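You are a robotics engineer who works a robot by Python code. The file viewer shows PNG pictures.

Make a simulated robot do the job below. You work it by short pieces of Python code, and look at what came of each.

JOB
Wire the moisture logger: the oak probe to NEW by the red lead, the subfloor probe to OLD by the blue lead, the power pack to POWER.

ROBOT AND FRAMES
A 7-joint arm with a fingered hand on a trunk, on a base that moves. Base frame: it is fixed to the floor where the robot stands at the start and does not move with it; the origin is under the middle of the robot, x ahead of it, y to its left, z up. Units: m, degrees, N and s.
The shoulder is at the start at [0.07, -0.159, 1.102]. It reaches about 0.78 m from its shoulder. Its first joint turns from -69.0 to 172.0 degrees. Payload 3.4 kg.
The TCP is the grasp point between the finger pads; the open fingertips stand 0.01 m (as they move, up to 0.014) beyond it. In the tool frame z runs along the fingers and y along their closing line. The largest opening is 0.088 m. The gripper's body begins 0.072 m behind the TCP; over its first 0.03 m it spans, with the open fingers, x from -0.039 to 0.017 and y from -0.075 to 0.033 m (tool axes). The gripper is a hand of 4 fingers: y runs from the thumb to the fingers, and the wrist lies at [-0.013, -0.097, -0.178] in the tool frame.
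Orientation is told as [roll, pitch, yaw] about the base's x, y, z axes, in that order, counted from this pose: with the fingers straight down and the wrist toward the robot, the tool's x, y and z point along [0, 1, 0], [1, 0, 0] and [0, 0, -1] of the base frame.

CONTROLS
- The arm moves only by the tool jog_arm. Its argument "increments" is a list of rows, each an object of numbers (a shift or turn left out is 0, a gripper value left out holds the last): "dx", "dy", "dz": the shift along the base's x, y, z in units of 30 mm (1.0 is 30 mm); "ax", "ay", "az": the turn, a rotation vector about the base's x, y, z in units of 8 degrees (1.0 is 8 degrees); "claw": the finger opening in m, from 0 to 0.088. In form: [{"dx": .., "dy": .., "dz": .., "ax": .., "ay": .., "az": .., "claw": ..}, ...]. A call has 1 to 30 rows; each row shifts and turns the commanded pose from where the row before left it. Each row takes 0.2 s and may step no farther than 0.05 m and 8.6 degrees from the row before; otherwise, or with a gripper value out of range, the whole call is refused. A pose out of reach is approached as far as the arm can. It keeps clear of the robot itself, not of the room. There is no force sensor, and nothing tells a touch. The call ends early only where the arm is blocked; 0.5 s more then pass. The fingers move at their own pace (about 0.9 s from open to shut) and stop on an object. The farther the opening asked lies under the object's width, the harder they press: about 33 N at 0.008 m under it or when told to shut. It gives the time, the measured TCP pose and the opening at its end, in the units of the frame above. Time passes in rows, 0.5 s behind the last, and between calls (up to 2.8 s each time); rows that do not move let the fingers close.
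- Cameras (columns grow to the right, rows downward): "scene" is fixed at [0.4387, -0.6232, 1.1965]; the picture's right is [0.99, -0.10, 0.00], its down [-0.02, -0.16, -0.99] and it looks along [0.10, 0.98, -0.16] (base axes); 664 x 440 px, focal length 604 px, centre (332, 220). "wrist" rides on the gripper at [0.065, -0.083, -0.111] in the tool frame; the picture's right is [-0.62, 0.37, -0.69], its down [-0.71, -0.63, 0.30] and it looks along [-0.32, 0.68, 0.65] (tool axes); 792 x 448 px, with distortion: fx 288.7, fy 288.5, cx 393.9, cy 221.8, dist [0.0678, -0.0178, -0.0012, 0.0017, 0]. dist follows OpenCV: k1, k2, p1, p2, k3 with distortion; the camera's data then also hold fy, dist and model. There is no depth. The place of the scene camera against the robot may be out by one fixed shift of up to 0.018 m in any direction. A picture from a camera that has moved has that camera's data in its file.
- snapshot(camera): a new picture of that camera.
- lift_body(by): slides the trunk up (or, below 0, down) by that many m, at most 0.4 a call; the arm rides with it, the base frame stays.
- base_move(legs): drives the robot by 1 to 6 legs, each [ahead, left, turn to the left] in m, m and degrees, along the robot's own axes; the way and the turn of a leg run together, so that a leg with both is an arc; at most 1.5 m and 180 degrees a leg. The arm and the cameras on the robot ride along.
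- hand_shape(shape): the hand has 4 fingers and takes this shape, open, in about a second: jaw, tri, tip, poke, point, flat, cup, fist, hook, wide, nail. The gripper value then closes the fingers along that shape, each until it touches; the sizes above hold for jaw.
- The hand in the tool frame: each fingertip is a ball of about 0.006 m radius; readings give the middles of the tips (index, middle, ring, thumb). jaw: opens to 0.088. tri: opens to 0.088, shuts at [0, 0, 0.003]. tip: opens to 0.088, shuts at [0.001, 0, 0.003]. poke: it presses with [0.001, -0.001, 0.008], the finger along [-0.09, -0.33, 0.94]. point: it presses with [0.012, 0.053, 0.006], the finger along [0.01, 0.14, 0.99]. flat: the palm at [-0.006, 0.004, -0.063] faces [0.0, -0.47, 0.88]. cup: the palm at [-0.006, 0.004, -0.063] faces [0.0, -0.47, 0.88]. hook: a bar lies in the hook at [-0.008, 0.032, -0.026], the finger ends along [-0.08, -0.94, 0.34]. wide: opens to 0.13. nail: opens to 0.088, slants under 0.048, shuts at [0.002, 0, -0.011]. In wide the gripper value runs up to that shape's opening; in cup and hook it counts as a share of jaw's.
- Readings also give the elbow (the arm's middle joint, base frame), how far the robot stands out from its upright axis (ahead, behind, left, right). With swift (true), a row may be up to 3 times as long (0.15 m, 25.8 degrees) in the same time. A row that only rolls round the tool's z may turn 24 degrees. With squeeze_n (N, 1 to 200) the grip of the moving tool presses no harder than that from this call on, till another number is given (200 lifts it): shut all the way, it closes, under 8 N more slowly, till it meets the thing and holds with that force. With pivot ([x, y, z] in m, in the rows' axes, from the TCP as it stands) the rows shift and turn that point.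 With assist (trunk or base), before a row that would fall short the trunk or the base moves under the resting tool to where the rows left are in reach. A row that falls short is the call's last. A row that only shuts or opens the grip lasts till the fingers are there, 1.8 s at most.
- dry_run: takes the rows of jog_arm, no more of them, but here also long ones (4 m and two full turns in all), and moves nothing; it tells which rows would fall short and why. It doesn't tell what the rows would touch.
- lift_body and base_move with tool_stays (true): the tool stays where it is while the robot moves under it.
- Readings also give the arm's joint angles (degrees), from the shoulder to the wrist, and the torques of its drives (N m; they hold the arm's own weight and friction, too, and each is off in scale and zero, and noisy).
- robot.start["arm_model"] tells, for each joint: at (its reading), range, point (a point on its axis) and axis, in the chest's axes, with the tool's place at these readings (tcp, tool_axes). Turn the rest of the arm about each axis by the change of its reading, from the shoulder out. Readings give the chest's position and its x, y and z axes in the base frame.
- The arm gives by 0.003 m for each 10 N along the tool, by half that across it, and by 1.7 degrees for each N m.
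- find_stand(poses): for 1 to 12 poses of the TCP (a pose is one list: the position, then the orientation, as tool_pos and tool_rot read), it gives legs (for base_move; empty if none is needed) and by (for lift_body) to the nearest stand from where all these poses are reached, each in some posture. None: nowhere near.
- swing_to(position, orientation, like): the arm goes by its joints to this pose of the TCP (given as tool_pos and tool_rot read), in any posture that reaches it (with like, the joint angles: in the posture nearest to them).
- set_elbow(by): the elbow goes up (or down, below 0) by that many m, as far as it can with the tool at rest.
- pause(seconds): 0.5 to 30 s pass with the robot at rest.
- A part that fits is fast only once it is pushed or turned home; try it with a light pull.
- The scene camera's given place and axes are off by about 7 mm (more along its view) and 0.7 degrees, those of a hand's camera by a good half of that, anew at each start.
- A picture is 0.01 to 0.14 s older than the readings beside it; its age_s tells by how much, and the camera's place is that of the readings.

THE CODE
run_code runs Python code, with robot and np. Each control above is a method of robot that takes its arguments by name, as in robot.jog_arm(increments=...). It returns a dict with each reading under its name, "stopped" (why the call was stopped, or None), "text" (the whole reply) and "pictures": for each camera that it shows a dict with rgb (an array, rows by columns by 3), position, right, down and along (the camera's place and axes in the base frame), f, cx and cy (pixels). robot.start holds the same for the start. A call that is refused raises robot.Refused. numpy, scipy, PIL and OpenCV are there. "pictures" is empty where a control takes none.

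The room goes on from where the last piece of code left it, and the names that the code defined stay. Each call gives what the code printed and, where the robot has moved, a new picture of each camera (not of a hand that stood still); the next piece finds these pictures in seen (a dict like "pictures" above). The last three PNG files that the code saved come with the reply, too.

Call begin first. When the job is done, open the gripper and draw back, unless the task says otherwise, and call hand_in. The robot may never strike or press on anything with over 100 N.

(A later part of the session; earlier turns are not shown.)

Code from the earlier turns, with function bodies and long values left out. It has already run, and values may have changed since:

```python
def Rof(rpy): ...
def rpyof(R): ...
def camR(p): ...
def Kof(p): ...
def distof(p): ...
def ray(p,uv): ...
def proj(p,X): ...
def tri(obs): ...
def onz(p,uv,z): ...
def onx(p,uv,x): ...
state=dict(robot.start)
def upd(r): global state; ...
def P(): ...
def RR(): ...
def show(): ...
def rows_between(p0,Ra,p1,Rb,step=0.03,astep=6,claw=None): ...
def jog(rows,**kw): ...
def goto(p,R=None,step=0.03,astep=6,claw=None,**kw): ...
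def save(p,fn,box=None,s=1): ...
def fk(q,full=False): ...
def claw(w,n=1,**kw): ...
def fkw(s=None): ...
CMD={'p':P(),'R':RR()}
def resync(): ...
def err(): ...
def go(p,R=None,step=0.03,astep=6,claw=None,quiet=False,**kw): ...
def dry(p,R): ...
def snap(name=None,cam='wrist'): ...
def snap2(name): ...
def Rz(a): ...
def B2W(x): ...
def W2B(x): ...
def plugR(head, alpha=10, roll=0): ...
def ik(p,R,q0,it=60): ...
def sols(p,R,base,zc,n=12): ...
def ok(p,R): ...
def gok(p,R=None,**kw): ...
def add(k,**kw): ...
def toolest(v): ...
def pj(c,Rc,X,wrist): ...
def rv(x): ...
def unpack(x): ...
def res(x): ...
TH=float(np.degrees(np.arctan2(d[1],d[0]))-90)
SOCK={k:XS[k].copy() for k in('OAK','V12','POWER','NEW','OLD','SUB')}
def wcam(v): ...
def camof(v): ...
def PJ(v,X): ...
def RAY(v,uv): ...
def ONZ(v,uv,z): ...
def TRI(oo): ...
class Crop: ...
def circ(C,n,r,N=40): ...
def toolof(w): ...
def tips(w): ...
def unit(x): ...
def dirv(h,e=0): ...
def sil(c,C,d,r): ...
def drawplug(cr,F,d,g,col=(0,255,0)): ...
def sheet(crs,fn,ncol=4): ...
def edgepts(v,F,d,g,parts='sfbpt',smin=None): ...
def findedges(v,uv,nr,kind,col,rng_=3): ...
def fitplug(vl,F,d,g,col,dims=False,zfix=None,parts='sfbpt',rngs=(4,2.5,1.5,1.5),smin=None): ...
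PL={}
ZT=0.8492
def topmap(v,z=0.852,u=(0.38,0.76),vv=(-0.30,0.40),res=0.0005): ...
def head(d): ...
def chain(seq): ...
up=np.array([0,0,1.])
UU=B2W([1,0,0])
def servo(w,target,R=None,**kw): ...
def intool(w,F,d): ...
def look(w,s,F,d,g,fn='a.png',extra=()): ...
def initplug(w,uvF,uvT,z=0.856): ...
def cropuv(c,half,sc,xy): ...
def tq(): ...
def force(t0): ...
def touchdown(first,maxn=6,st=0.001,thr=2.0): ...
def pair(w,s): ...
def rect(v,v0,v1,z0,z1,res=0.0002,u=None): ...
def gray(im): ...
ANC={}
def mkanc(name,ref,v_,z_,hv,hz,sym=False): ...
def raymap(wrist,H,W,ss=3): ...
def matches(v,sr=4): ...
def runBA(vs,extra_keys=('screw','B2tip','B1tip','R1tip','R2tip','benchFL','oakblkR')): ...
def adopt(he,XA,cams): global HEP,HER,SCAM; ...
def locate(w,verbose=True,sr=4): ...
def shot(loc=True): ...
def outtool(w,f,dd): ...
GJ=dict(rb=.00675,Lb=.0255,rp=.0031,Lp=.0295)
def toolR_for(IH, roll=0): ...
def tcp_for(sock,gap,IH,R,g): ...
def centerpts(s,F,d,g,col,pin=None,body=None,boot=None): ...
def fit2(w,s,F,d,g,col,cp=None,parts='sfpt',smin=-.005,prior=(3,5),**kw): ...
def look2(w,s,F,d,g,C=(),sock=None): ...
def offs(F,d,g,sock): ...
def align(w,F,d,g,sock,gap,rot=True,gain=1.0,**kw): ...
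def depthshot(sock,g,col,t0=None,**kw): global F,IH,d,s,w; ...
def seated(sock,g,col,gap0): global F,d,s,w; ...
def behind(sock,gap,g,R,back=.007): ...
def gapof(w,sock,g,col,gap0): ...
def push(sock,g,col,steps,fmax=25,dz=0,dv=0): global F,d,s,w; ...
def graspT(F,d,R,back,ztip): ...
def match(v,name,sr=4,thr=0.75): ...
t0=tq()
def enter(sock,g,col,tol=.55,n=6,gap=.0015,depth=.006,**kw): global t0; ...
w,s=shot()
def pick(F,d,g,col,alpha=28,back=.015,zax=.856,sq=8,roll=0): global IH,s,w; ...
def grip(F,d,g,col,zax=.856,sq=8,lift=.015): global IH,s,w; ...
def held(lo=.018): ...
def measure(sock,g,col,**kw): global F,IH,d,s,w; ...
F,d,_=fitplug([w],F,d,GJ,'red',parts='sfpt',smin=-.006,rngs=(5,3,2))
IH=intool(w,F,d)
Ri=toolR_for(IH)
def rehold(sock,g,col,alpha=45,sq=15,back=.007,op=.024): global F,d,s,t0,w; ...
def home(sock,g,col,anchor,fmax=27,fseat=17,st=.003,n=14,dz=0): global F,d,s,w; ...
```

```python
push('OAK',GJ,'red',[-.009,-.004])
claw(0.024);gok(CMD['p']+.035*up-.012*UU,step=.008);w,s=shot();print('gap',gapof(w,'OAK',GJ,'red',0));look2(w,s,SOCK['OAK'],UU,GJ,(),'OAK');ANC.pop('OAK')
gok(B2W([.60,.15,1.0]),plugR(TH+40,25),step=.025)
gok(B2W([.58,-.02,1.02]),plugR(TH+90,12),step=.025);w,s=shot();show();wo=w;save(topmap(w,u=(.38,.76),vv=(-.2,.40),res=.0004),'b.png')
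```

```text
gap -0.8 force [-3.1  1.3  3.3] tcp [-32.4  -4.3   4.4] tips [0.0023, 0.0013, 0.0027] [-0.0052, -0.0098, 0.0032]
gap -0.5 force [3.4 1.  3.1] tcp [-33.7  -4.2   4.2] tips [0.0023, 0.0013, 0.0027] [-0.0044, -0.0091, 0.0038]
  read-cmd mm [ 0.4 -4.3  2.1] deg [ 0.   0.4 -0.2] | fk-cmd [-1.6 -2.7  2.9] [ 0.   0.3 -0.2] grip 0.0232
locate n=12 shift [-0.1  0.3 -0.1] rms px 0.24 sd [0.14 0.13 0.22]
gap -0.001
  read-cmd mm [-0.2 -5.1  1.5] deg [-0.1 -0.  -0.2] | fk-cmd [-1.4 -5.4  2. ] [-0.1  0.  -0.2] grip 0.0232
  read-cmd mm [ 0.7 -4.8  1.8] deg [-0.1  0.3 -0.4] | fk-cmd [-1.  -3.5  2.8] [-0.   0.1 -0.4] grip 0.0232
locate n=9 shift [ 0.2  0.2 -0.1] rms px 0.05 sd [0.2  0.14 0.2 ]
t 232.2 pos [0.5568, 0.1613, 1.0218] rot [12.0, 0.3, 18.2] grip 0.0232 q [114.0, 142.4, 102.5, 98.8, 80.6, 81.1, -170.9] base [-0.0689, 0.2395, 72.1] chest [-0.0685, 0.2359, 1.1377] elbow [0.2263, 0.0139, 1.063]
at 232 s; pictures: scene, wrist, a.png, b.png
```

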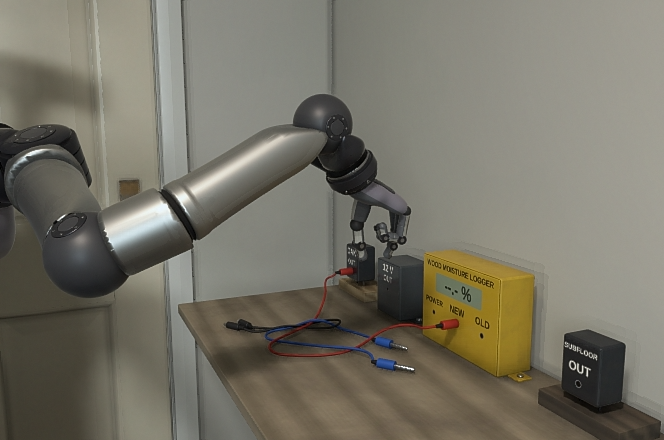

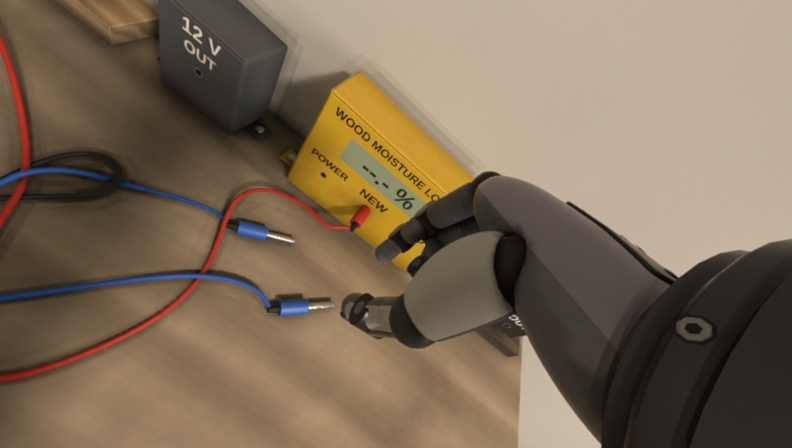

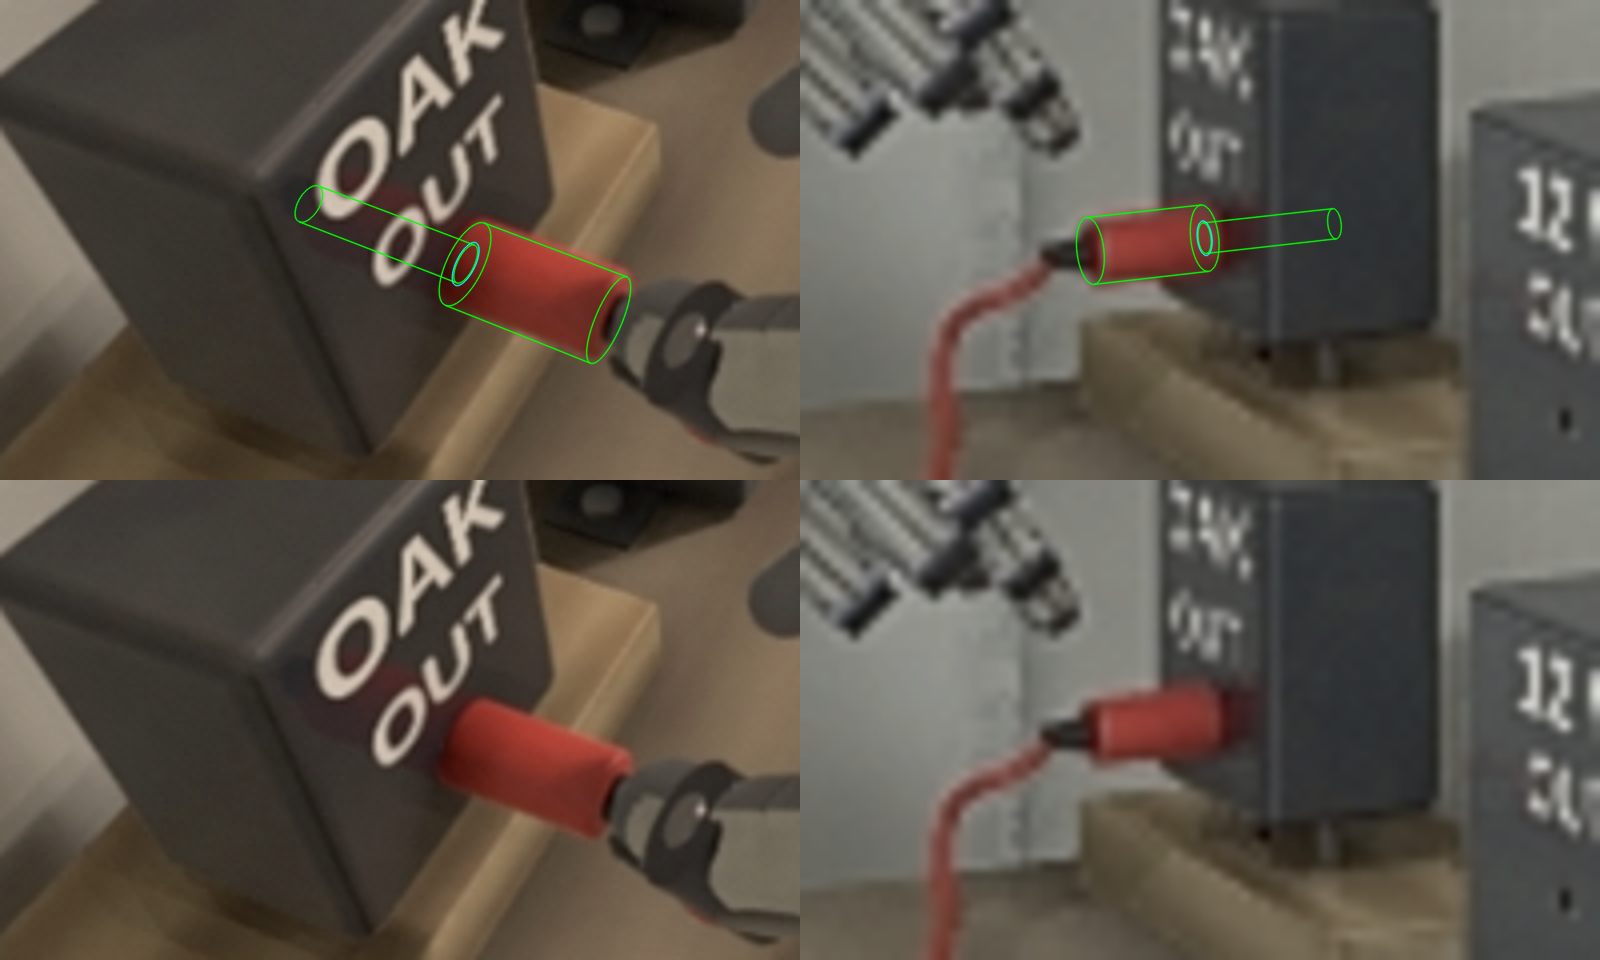

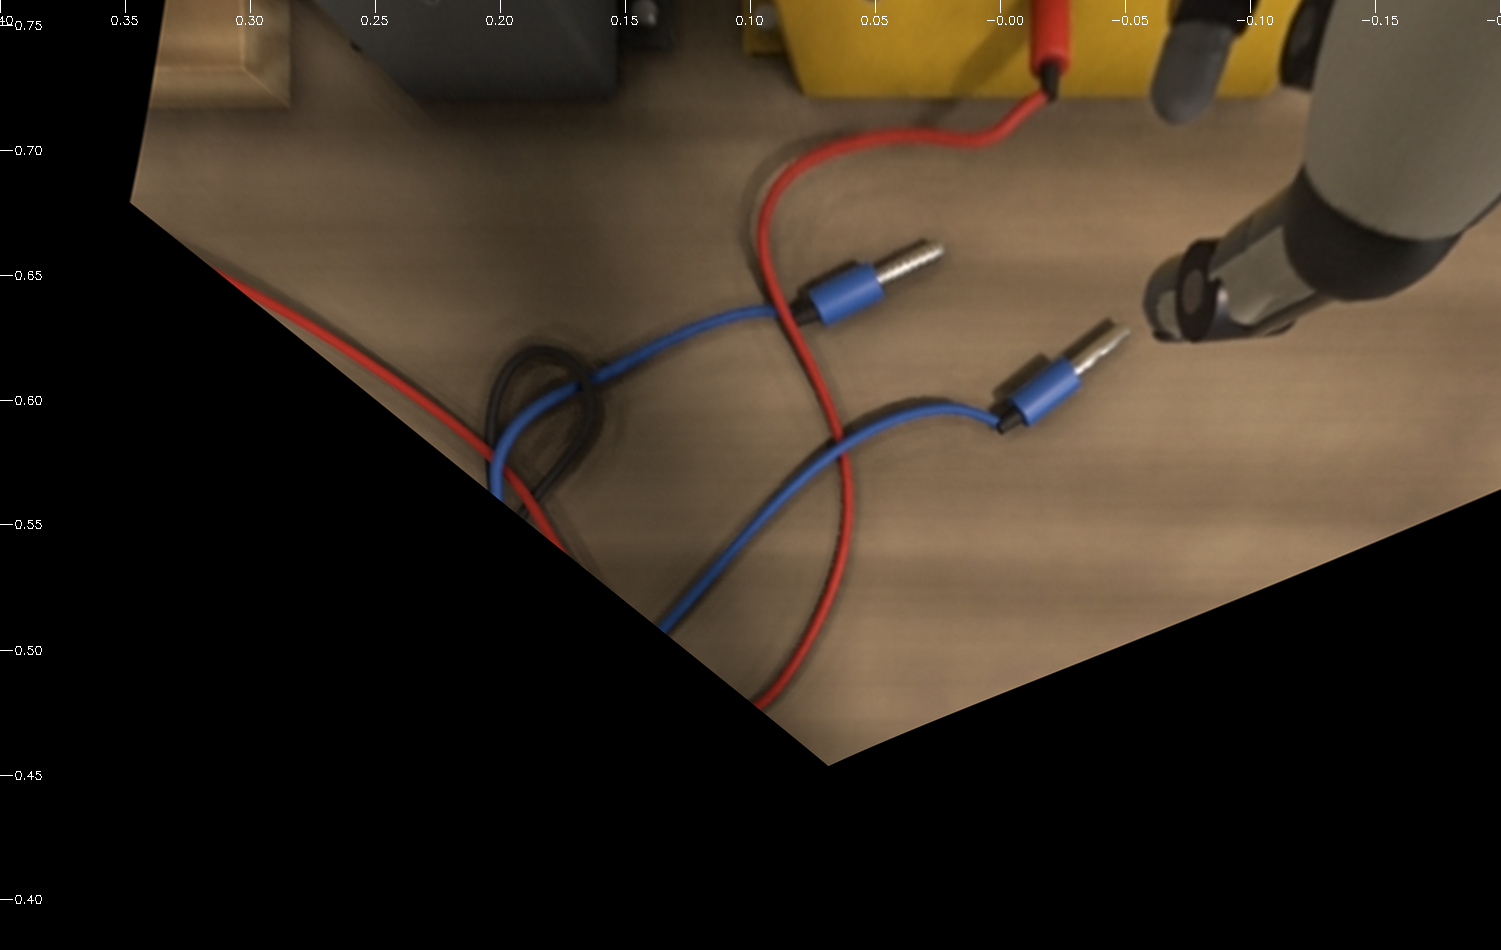

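```python
PL['B2']=fitplug([wo],*initplug(wo,(266,234),(294,240)),GJ,'blue',zfix=.856)[:2]
PL['B1']=fitplug([wo],*initplug(wo,(308,305),(333,304)),GJ,'blue',zfix=.856)[:2]
gok(B2W([.58,.14,1.02]),plugR(TH+80,0),step=.025);w,s=shot();show();wo2=w;save(topmap(w,u=(.38,.70),vv=(-.05,.40),res=.0003),'b.png')
```

```text
plug F [0.6462 0.0495 0.856 ] head(bench) -62.8 elev -0.1 dims  med res 0.38
plug F [ 0.6103 -0.028   0.856 ] head(bench) -51.0 elev 0.0 dims  med res 0.32
  read-cmd mm [ 2.1 -5.   0.3] deg [ 0.1  0.1 -0.3] | fk-cmd [ 1.2 -5.8  2. ] [ 0.1 -0.  -0.3] grip 0.0232
locate n=3 shift [0.4 0.3 0.4] rms px 0.03 sd [0.43 0.16 0.42]
t 234.1 pos [0.5071, 0.3127, 1.0203] rot [0.1, 0.1, 8.3] grip 0.0232 q [106.5, 128.3, 94.7, 124.6, 60.2, 89.6, -125.8] base [-0.0689, 0.2395, 72.1] chest [-0.0681, 0.2354, 1.138] elbow [0.2843, 0.0428, 1.0975]
at 234 s; pictures: scene, wrist, b.png
```

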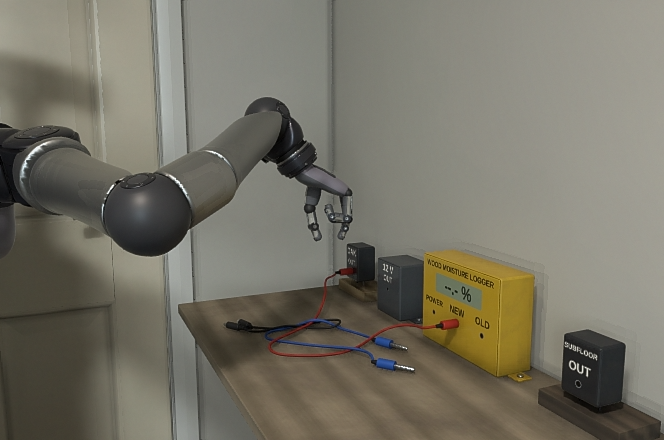

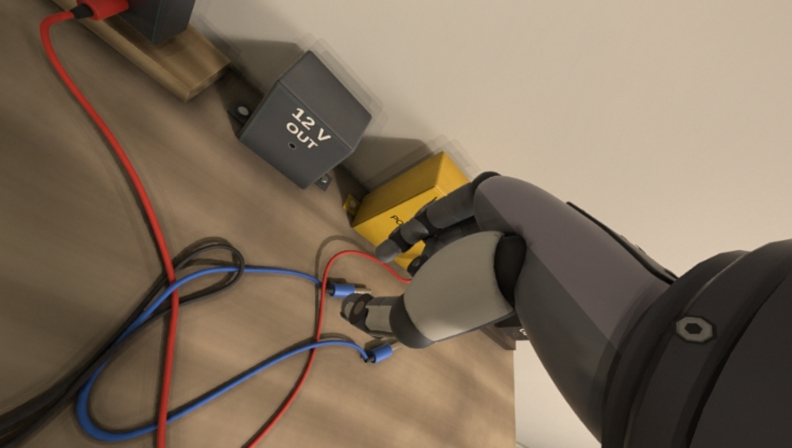

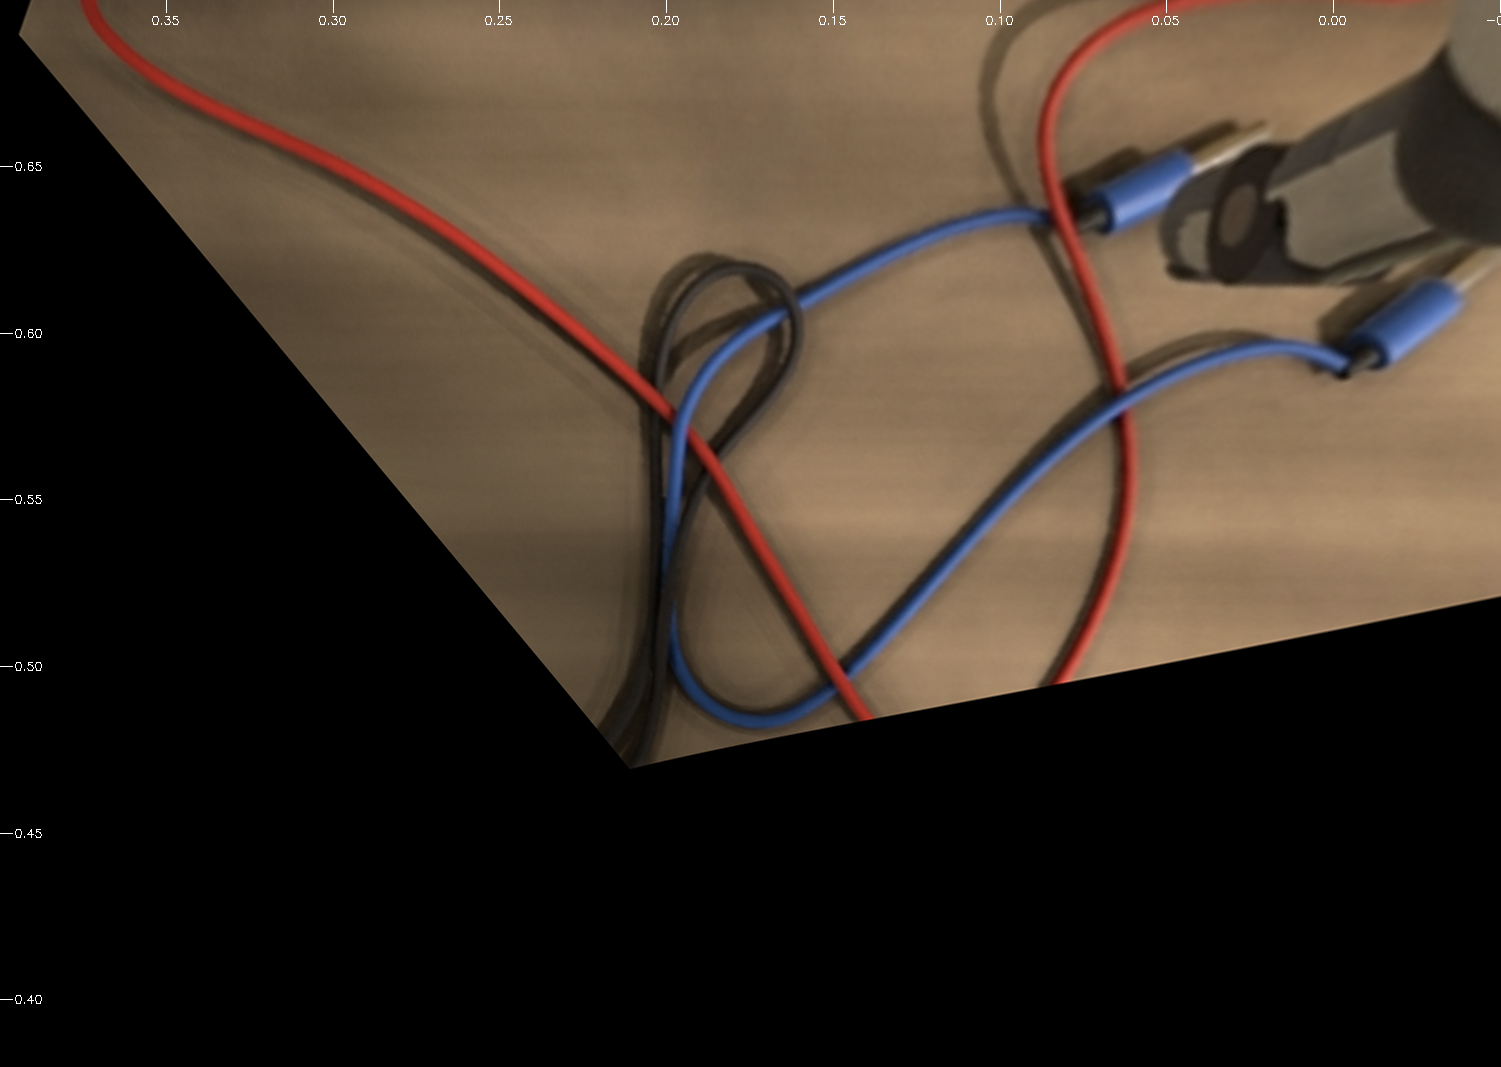

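```python
gok(B2W([.62,.14,.93]),plugR(TH+80,5),step=.02);w,s=shot();wa=w;show()
gok(B2W([.55,.20,.93]),plugR(TH+95,5),step=.02);w,s=shot();wb=w;show()
save(wa,'a.png',s=2);save(wb,'b.png',s=2);save(s,'c.png',(210,290,370,370),10)
```

```text
read-cmd mm [ 3.2 -4.2  0.7] deg [-0.2  0.4 -0.1] | fk-cmd [ 0.4 -6.2  1.8] [-0.4  0.4 -0.2] grip 0.0232
locate n=3 shift [-0.   0.2  0.2] rms px 0.05 sd [0.42 0.1  0.31]
t 235.7 pos [0.5462, 0.3263, 0.9307] rot [4.9, 0.4, 8.5] grip 0.0232 q [107.1, 128.3, 77.0, 115.9, 53.5, 69.8, -122.7] base [-0.0689, 0.2395, 72.1] chest [-0.0681, 0.2351, 1.138] elbow [0.2834, 0.0473, 1.089]
  read-cmd mm [-1.5 -3.4  1.3] deg [-0.3 -0.  -0.4] | fk-cmd [-2.6 -3.2  2.1] [-0.3 -0.1 -0.3] grip 0.0232
locate n=3 shift [0.1 0.6 0.2] rms px 0.03 sd [0.49 0.19 0.28]
t 237.3 pos [0.456, 0.3616, 0.9313] rot [4.7, 0.1, 23.2] grip 0.0232 q [104.9, 133.3, 76.3, 133.4, 54.1, 68.4, -124.8] base [-0.0689, 0.2395, 72.1] chest [-0.0682, 0.2351, 1.138] elbow [0.2641, 0.0307, 1.0878]
at 237 s; pictures: scene, wrist, a.png, b.png, c.png
```

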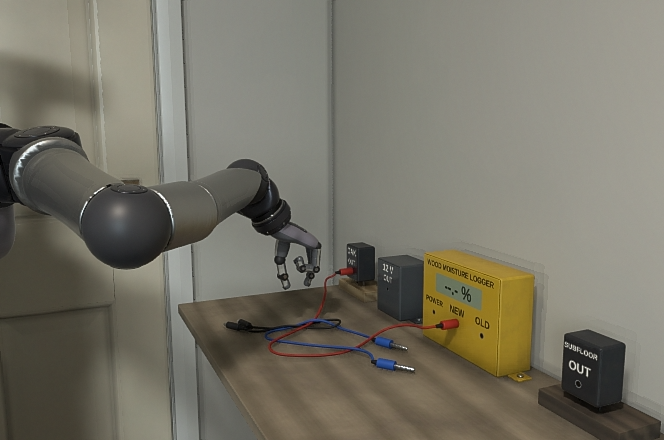

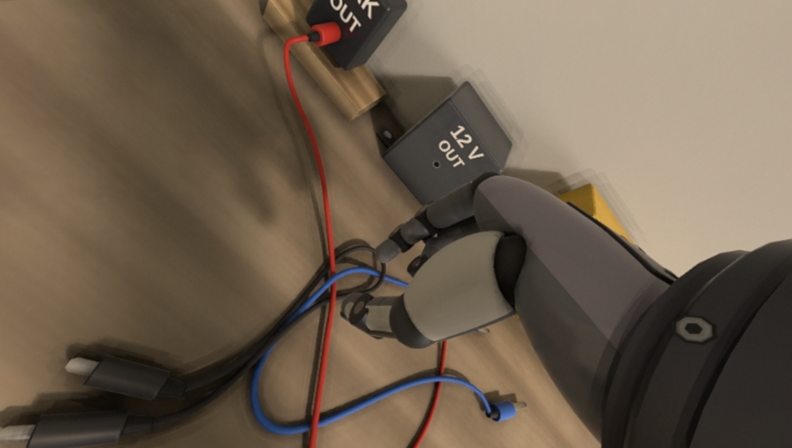

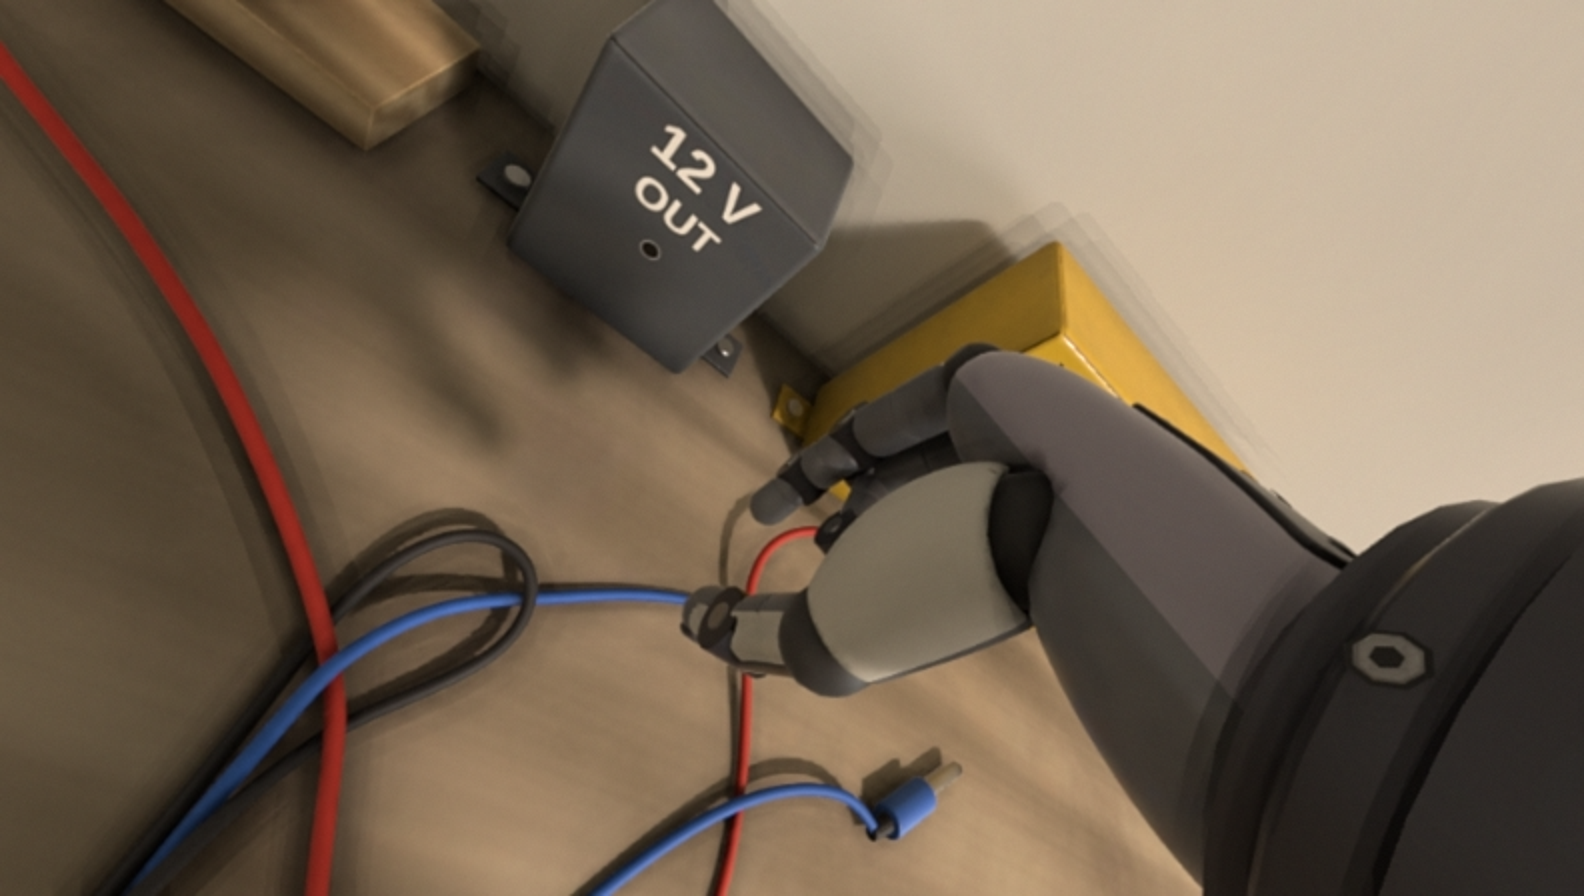

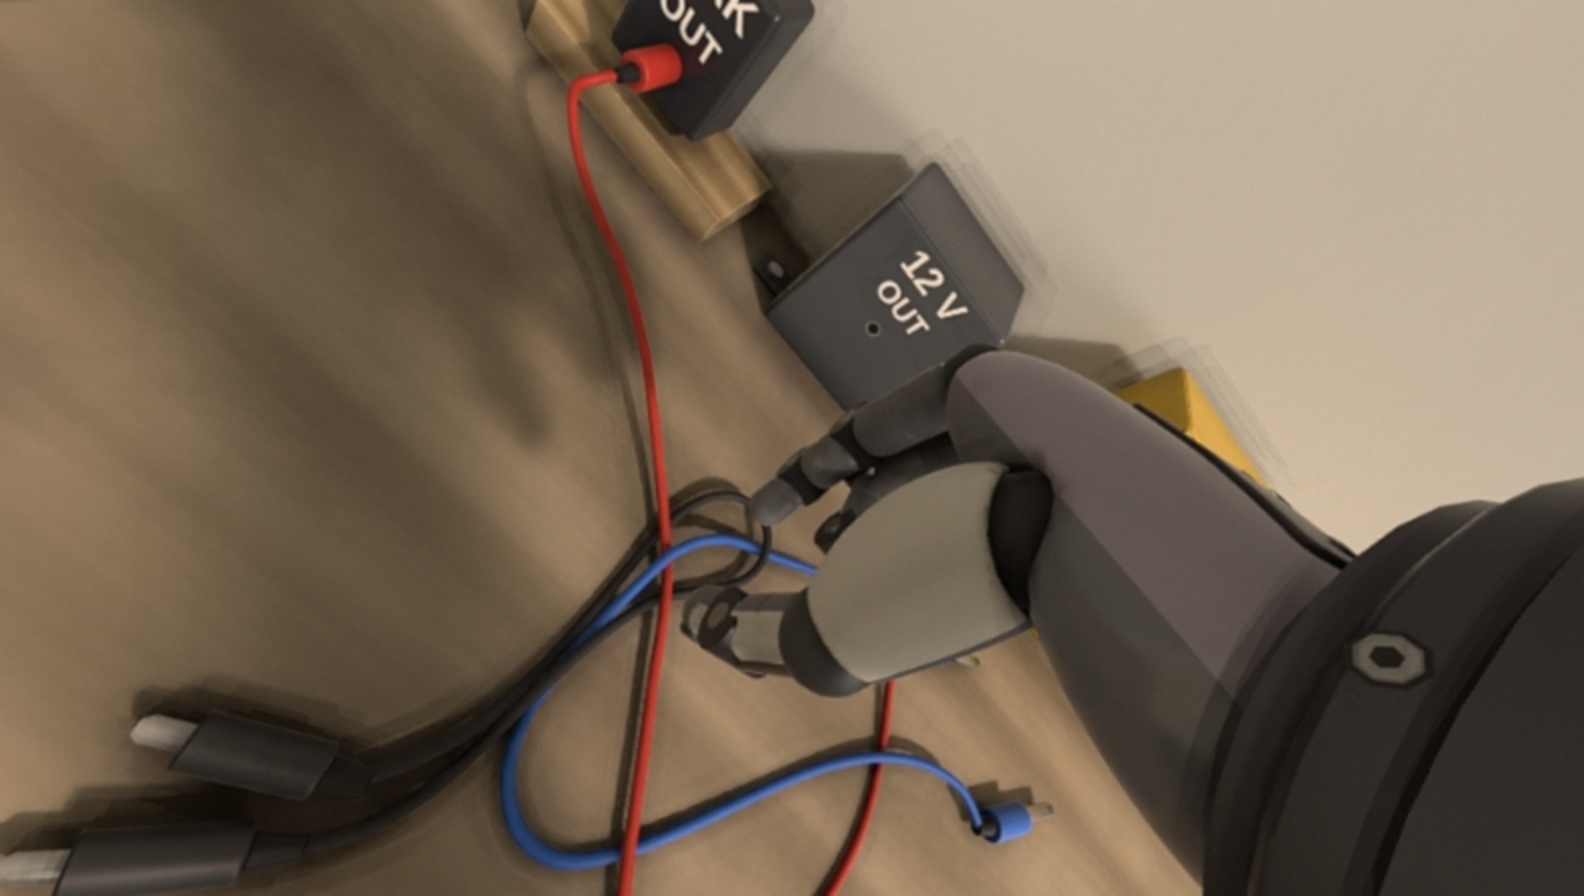

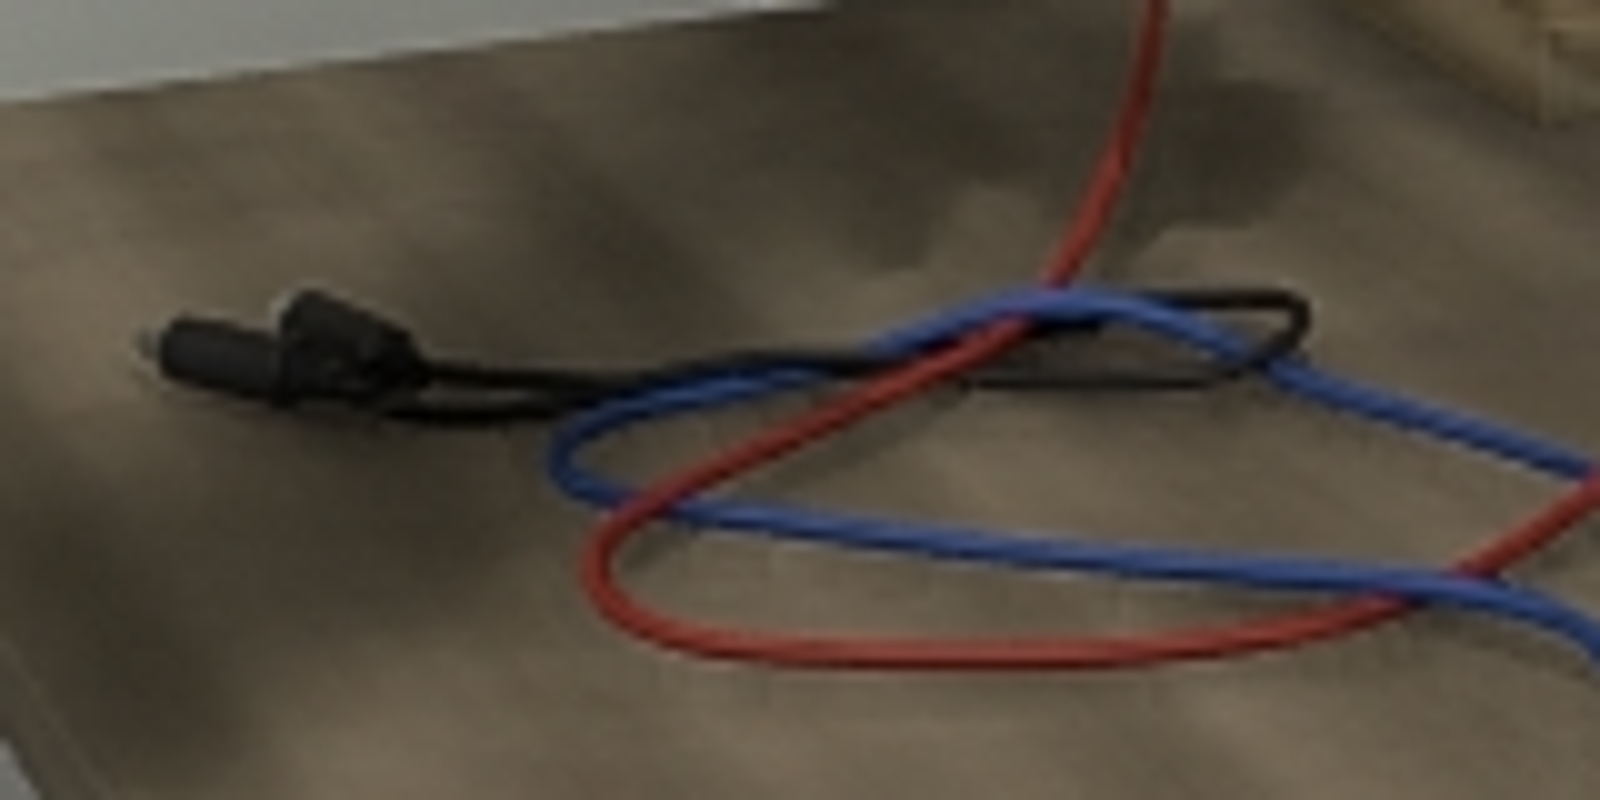

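```python
pts=np.array([(335,613),(380,575),(420,547),(465,536),(505,545),(527,572),(531,600),(518,630),(480,665),(420,695),(350,728)])/2
crs=[]
for z in(.856,.860,.864):
    X=np.array([ONZ(wa,p,z) for p in pts]);a=Crop(s,(327,324),(20,10),14,1.5).line(X);b=Crop(wb,(360,270),(40,20),7,1.3).line(X);c=Crop(wo,(90,178),(56,28),5,1.3).line(X);crs+=[a,b,c]
sheet(crs,'a.png',3)
for p in pts: print(W2B(ONZ(wa,p,.859)))
for p in np.array([(340,662),(400,625),(460,605),(520,598),(600,595)])/2: print('blue',W2B(ONZ(wa,p,.857)))
```

```text
[0.5828 0.2032 0.859 ]
[0.5949 0.2006 0.859 ]
[0.6057 0.197  0.859 ]
[0.614  0.1891 0.859 ]
[0.617  0.1782 0.859 ]
[0.6129 0.1683 0.859 ]
[0.606 0.163 0.859]
[0.5969 0.1618 0.859 ]
[0.5847 0.1661 0.859 ]
[0.5732 0.1753 0.859 ]
[0.562  0.1847 0.859 ]
blue [0.5739 0.1953 0.857 ]
blue [0.5864 0.1891 0.857 ]
blue [0.5969 0.1792 0.857 ]
blue [0.6057 0.1657 0.857 ]
blue [0.6178 0.1436 0.857 ]
at 237 s; pictures: a.png
```

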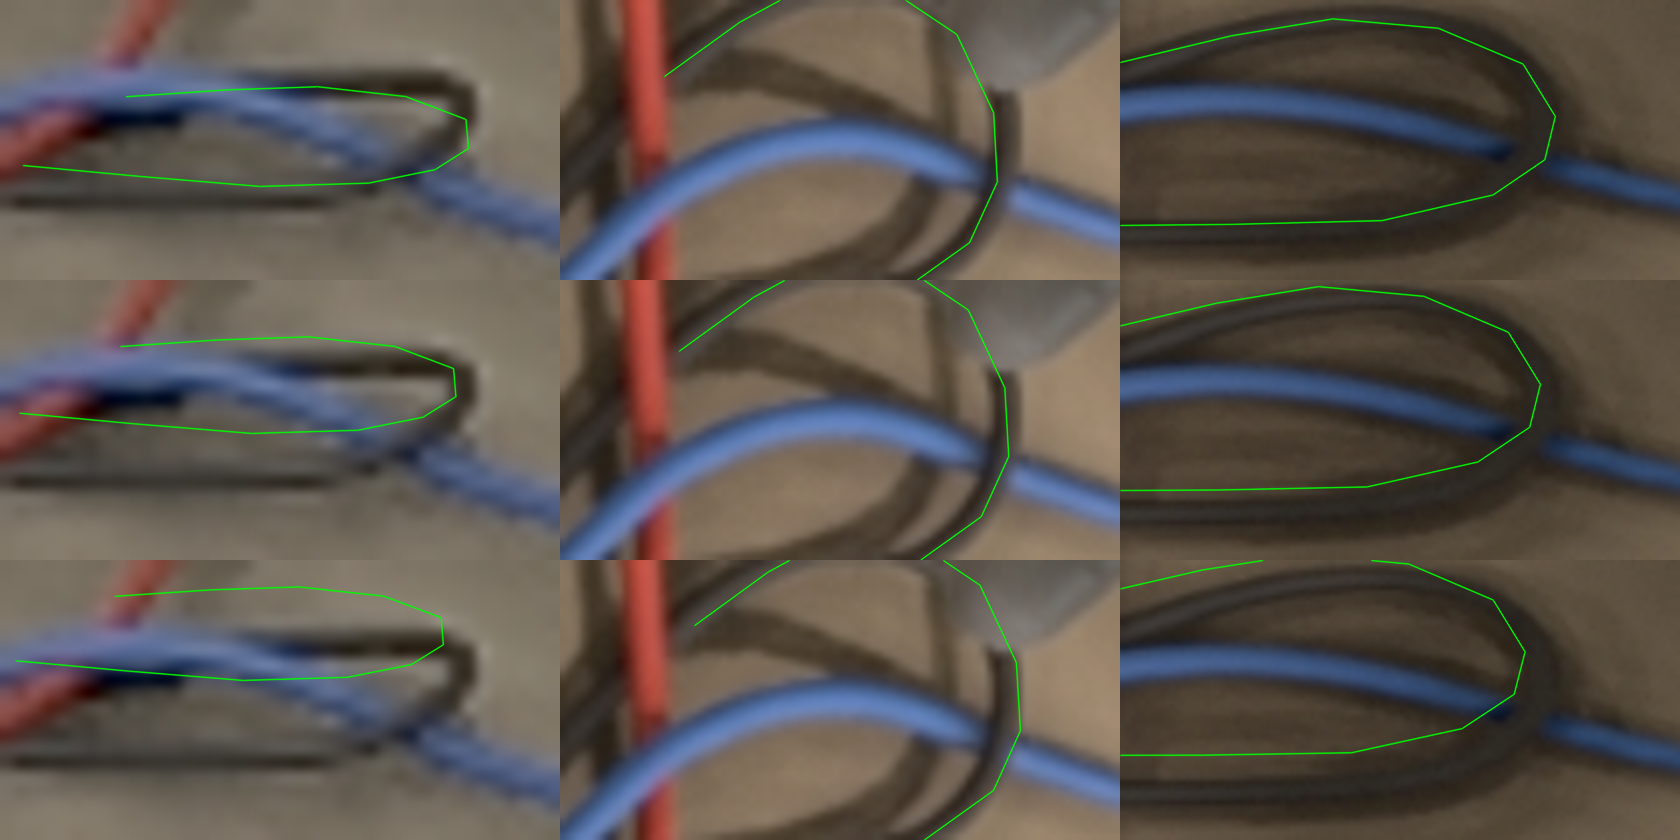

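```python
Ap=ONZ(wa,pts[4],.8585)*.7+ONZ(wa,pts[3],.8585)*.3;print(W2B(Ap))
Rc_=plugR(TH+97,10);claw(0.013)
def cordT(z): 
    C=Ap+.001*UU;C[2]=z;return C-Rc_@np.array([0.0005,-0.0005,0.003])
chain([(cordT(ZT+.03),Rc_),(cordT(ZT+.008),Rc_),(cordT(ZT+.15),Rc_),(cordT(ZT+.28)+.05*UU,Rc_),(B2W([.57,.35,ZT+.28]),Rc_),(B2W([.43,.21,ZT+.03]),Rc_)])
servo(w,cordT(ZT+.028),Rc_,step=.012);w,s=shot();print(state['fingertips'])
def lookpt(X):
    a=Crop(w,PJ(w,X)[0],(100,70),4,1.4);b=Crop(s,PJ(s,X)[0],(40,28),10,1.5)
    for c in(a,b):
        c.dot([X])
        for t in tips(w)[[0,3]]: c.ball(t,.006,(0,255,255));c.line(circ(np.r_[t[:2],ZT+.008],up,.006),(0,255,0),True)
    save(np.hstack([a.im,b.im]),'a.png')
lookpt(Ap)
```

```text
[0.6163 0.1814 0.8585]
[2, 3, 5, 7, 10, 14] would fall short: row 13, 14 (row 13: joint 4 at its end (1 is at the shoulder); short by 0.072 m and 0.0 degrees; the last pose is in reach with the trunk moved by -0.25 m; with assist the robot looks for a place from which the rows are in reach)

  read-cmd mm [ 1.  -2.5  3.6] deg [-0.5  0.2 -0.2] | fk-cmd [-0.9 -3.6  3.7] [-0.4  0.2 -0.3] grip 0.0126
locate n=3 shift [ 0.1  0.5 -0. ] rms px 0.01 sd [0.38 0.11 0.18]
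[[0.0006, 0.0117, 0.0025], [-0.0064, -0.003, -0.0395], [-0.0207, -0.006, -0.0463], [0.0009, -0.0124, 0.0027]]
at 240 s; pictures: scene, wrist, a.png
```

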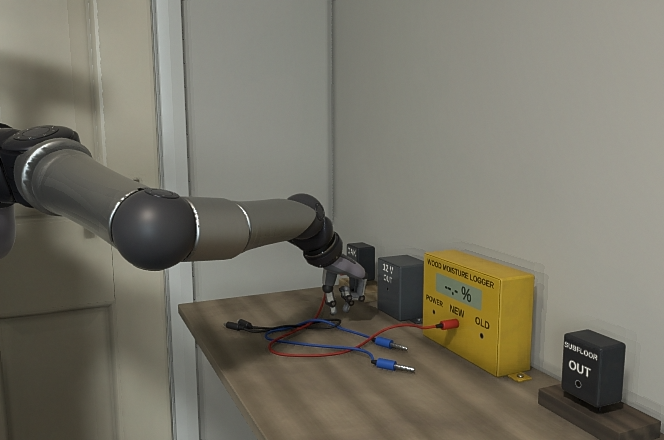

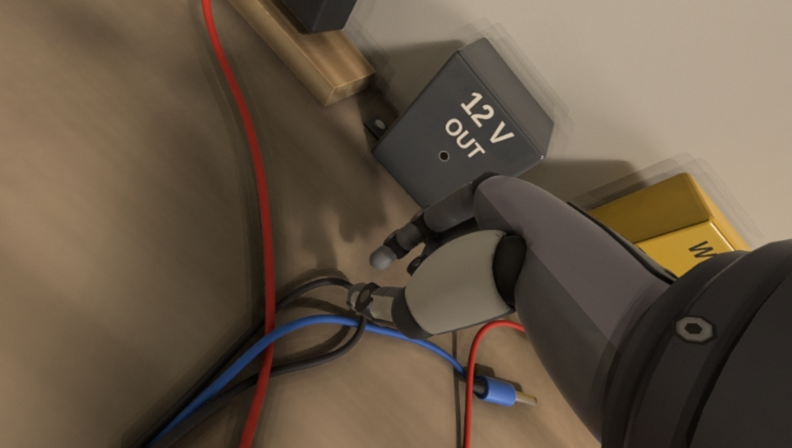

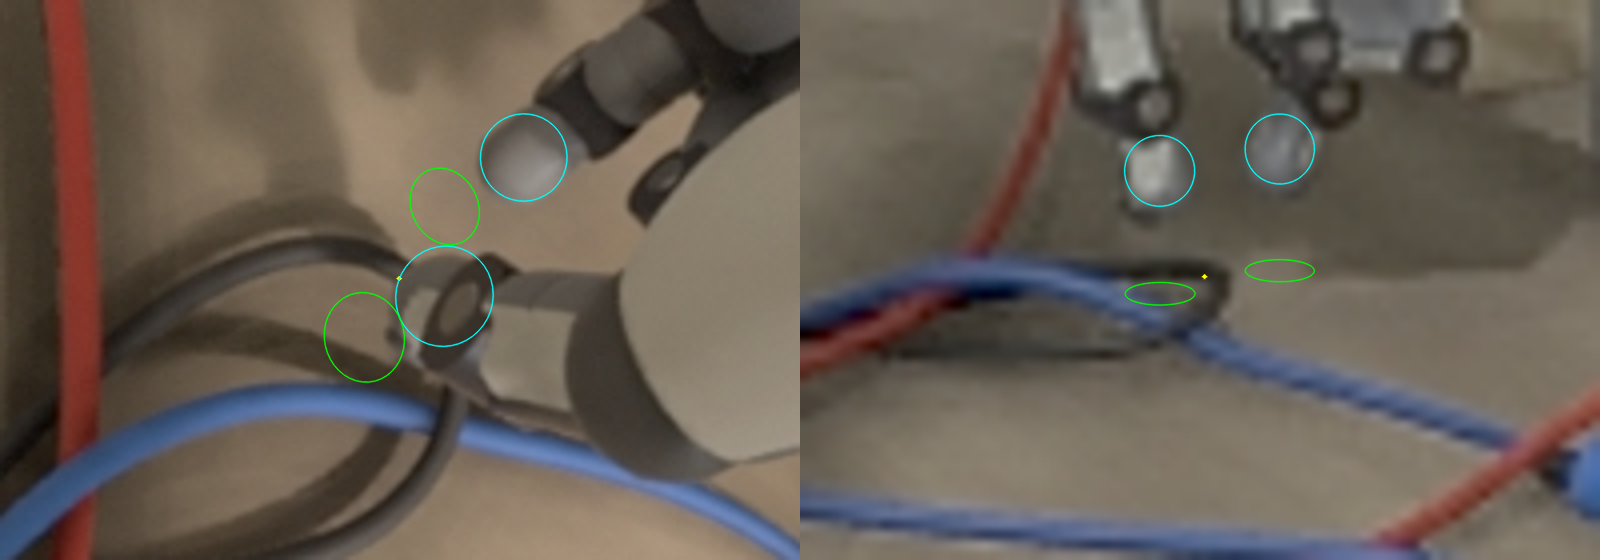

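```python
servo(w,cordT(ZT+.0135),Rc_,step=.004);t0=tq()
for i in range(8):
    go(CMD['p']-.001*up,quiet=True);f=force(t0);z=(P()[2]+fkw()[0][2])/2;print('  z',round(z,4),'cmd',round(CMD['p'][2],4),'F',W2B(f).round(1))
    if f[2]>1.5 and z<ZT+.0135: break
w,s=shot();A=pair(w,s);print(tips(w)[[0,3],2]-ZT)
claw(0.0,squeeze_n=6);w,s=shot();Bq=pair(w,s);print(state['fingertips'],state['grip_width'])
go(CMD['p']+.03*up,step=.005);w,s=shot();print(state['fingertips'],state['grip_width'])
save(np.vstack([A,Bq,pair(w,s)]),'a.png')
```

```text
read-cmd mm [ 1.8 -1.4  2.5] deg [-0.1 -0.1 -0.2] | fk-cmd [-0.1 -3.4  2.9] [-0.1 -0.1 -0.1] grip 0.0126
  z 0.8651 cmd 0.8615 F [ 1.7  1.  -2. ]
  z 0.8633 cmd 0.8605 F [ 0.9  0.8 -1.6]
  z 0.8628 cmd 0.8595 F [-0.5  0.1  0.2]
  z 0.8623 cmd 0.8585 F [ 0.2  0.3 -0.9]
  z 0.861 cmd 0.8575 F [0.4 0.3 0.4]
  z 0.8608 cmd 0.8565 F [-0.6 -0.6  2.7]
locate n=3 shift [0.1 0.7 0.3] rms px 0.02 sd [0.36 0.11 0.14]
[0.009 0.009]
locate n=3 shift [0.3 0.2 0.8] rms px 0.02 sd [0.37 0.12 0.14]
[[0.0014, 0.0053, 0.0045], [-0.0067, -0.0029, -0.0404], [-0.0207, -0.006, -0.0463], [0.0004, -0.0055, 0.0039]] 0.0
  read-cmd mm [ 1.7 -4.3  2.4] deg [-0.1 -0.1 -0.1] | fk-cmd [ 0.7 -1.7  3.5] [-0.1 -0.2 -0. ] grip 0.0
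locate n=3 shift [-0.2  0.9 -0.7] rms px 0.03 sd [0.39 0.11 0.2 ]
[[0.0006, 0.0047, 0.0039], [-0.0067, -0.0032, -0.0454], [-0.021, -0.005, -0.0511], [0.0003, -0.0036, 0.003]] 0.0
at 248 s; pictures: scene, wrist, a.png
```

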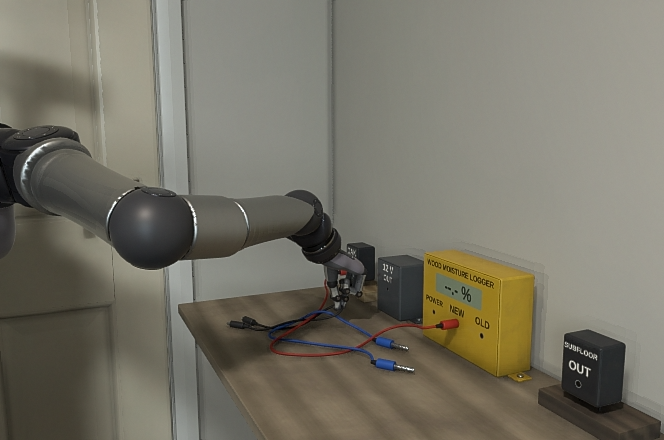

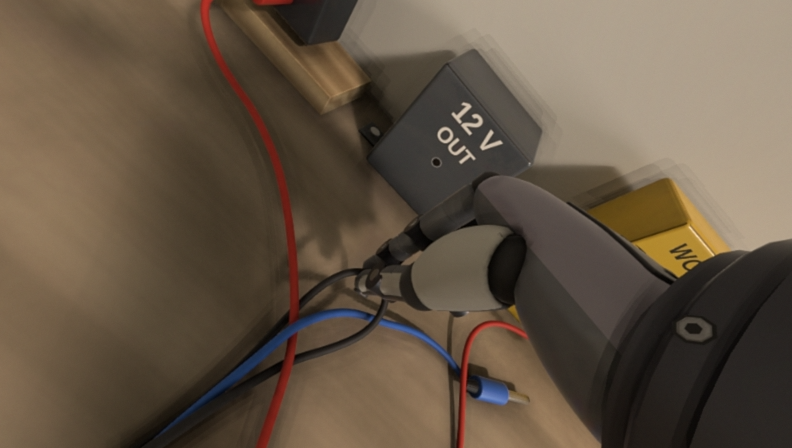

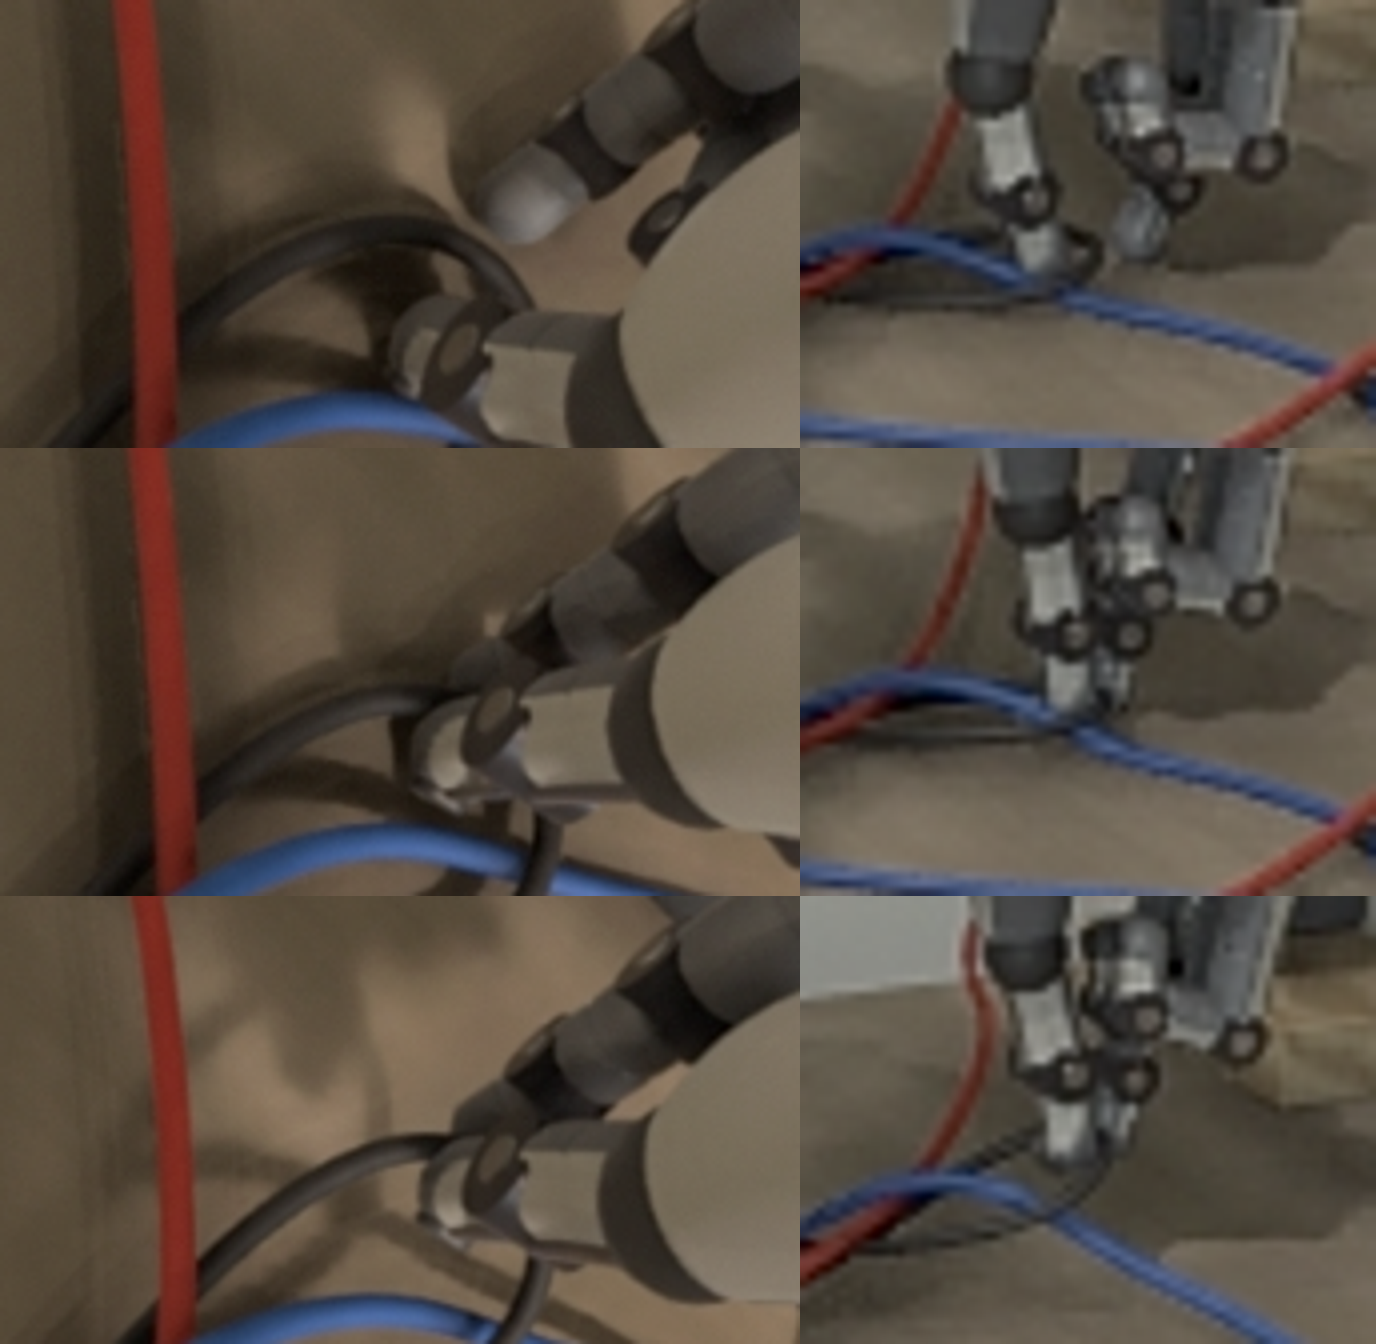

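```python
def sceneview(fn='a.png',box=(200,170,480,390),sc=5): save(s,fn,box,sc)
go(CMD['p']+.07*up+.015*UU,step=.006);w,s=shot(False);print(state['fingertips']);sceneview()
```

```text
read-cmd mm [ 0.2 -3.2  3.1] deg [-0.1 -0.1 -0.1] | fk-cmd [-0.2 -2.1  3.6] [-0.  -0.2 -0. ] grip 0.0
[[0.0006, 0.0047, 0.0039], [-0.0067, -0.0032, -0.0454], [-0.021, -0.005, -0.0511], [0.0003, -0.0036, 0.003]]
at 251 s; pictures: scene, wrist, a.png
```

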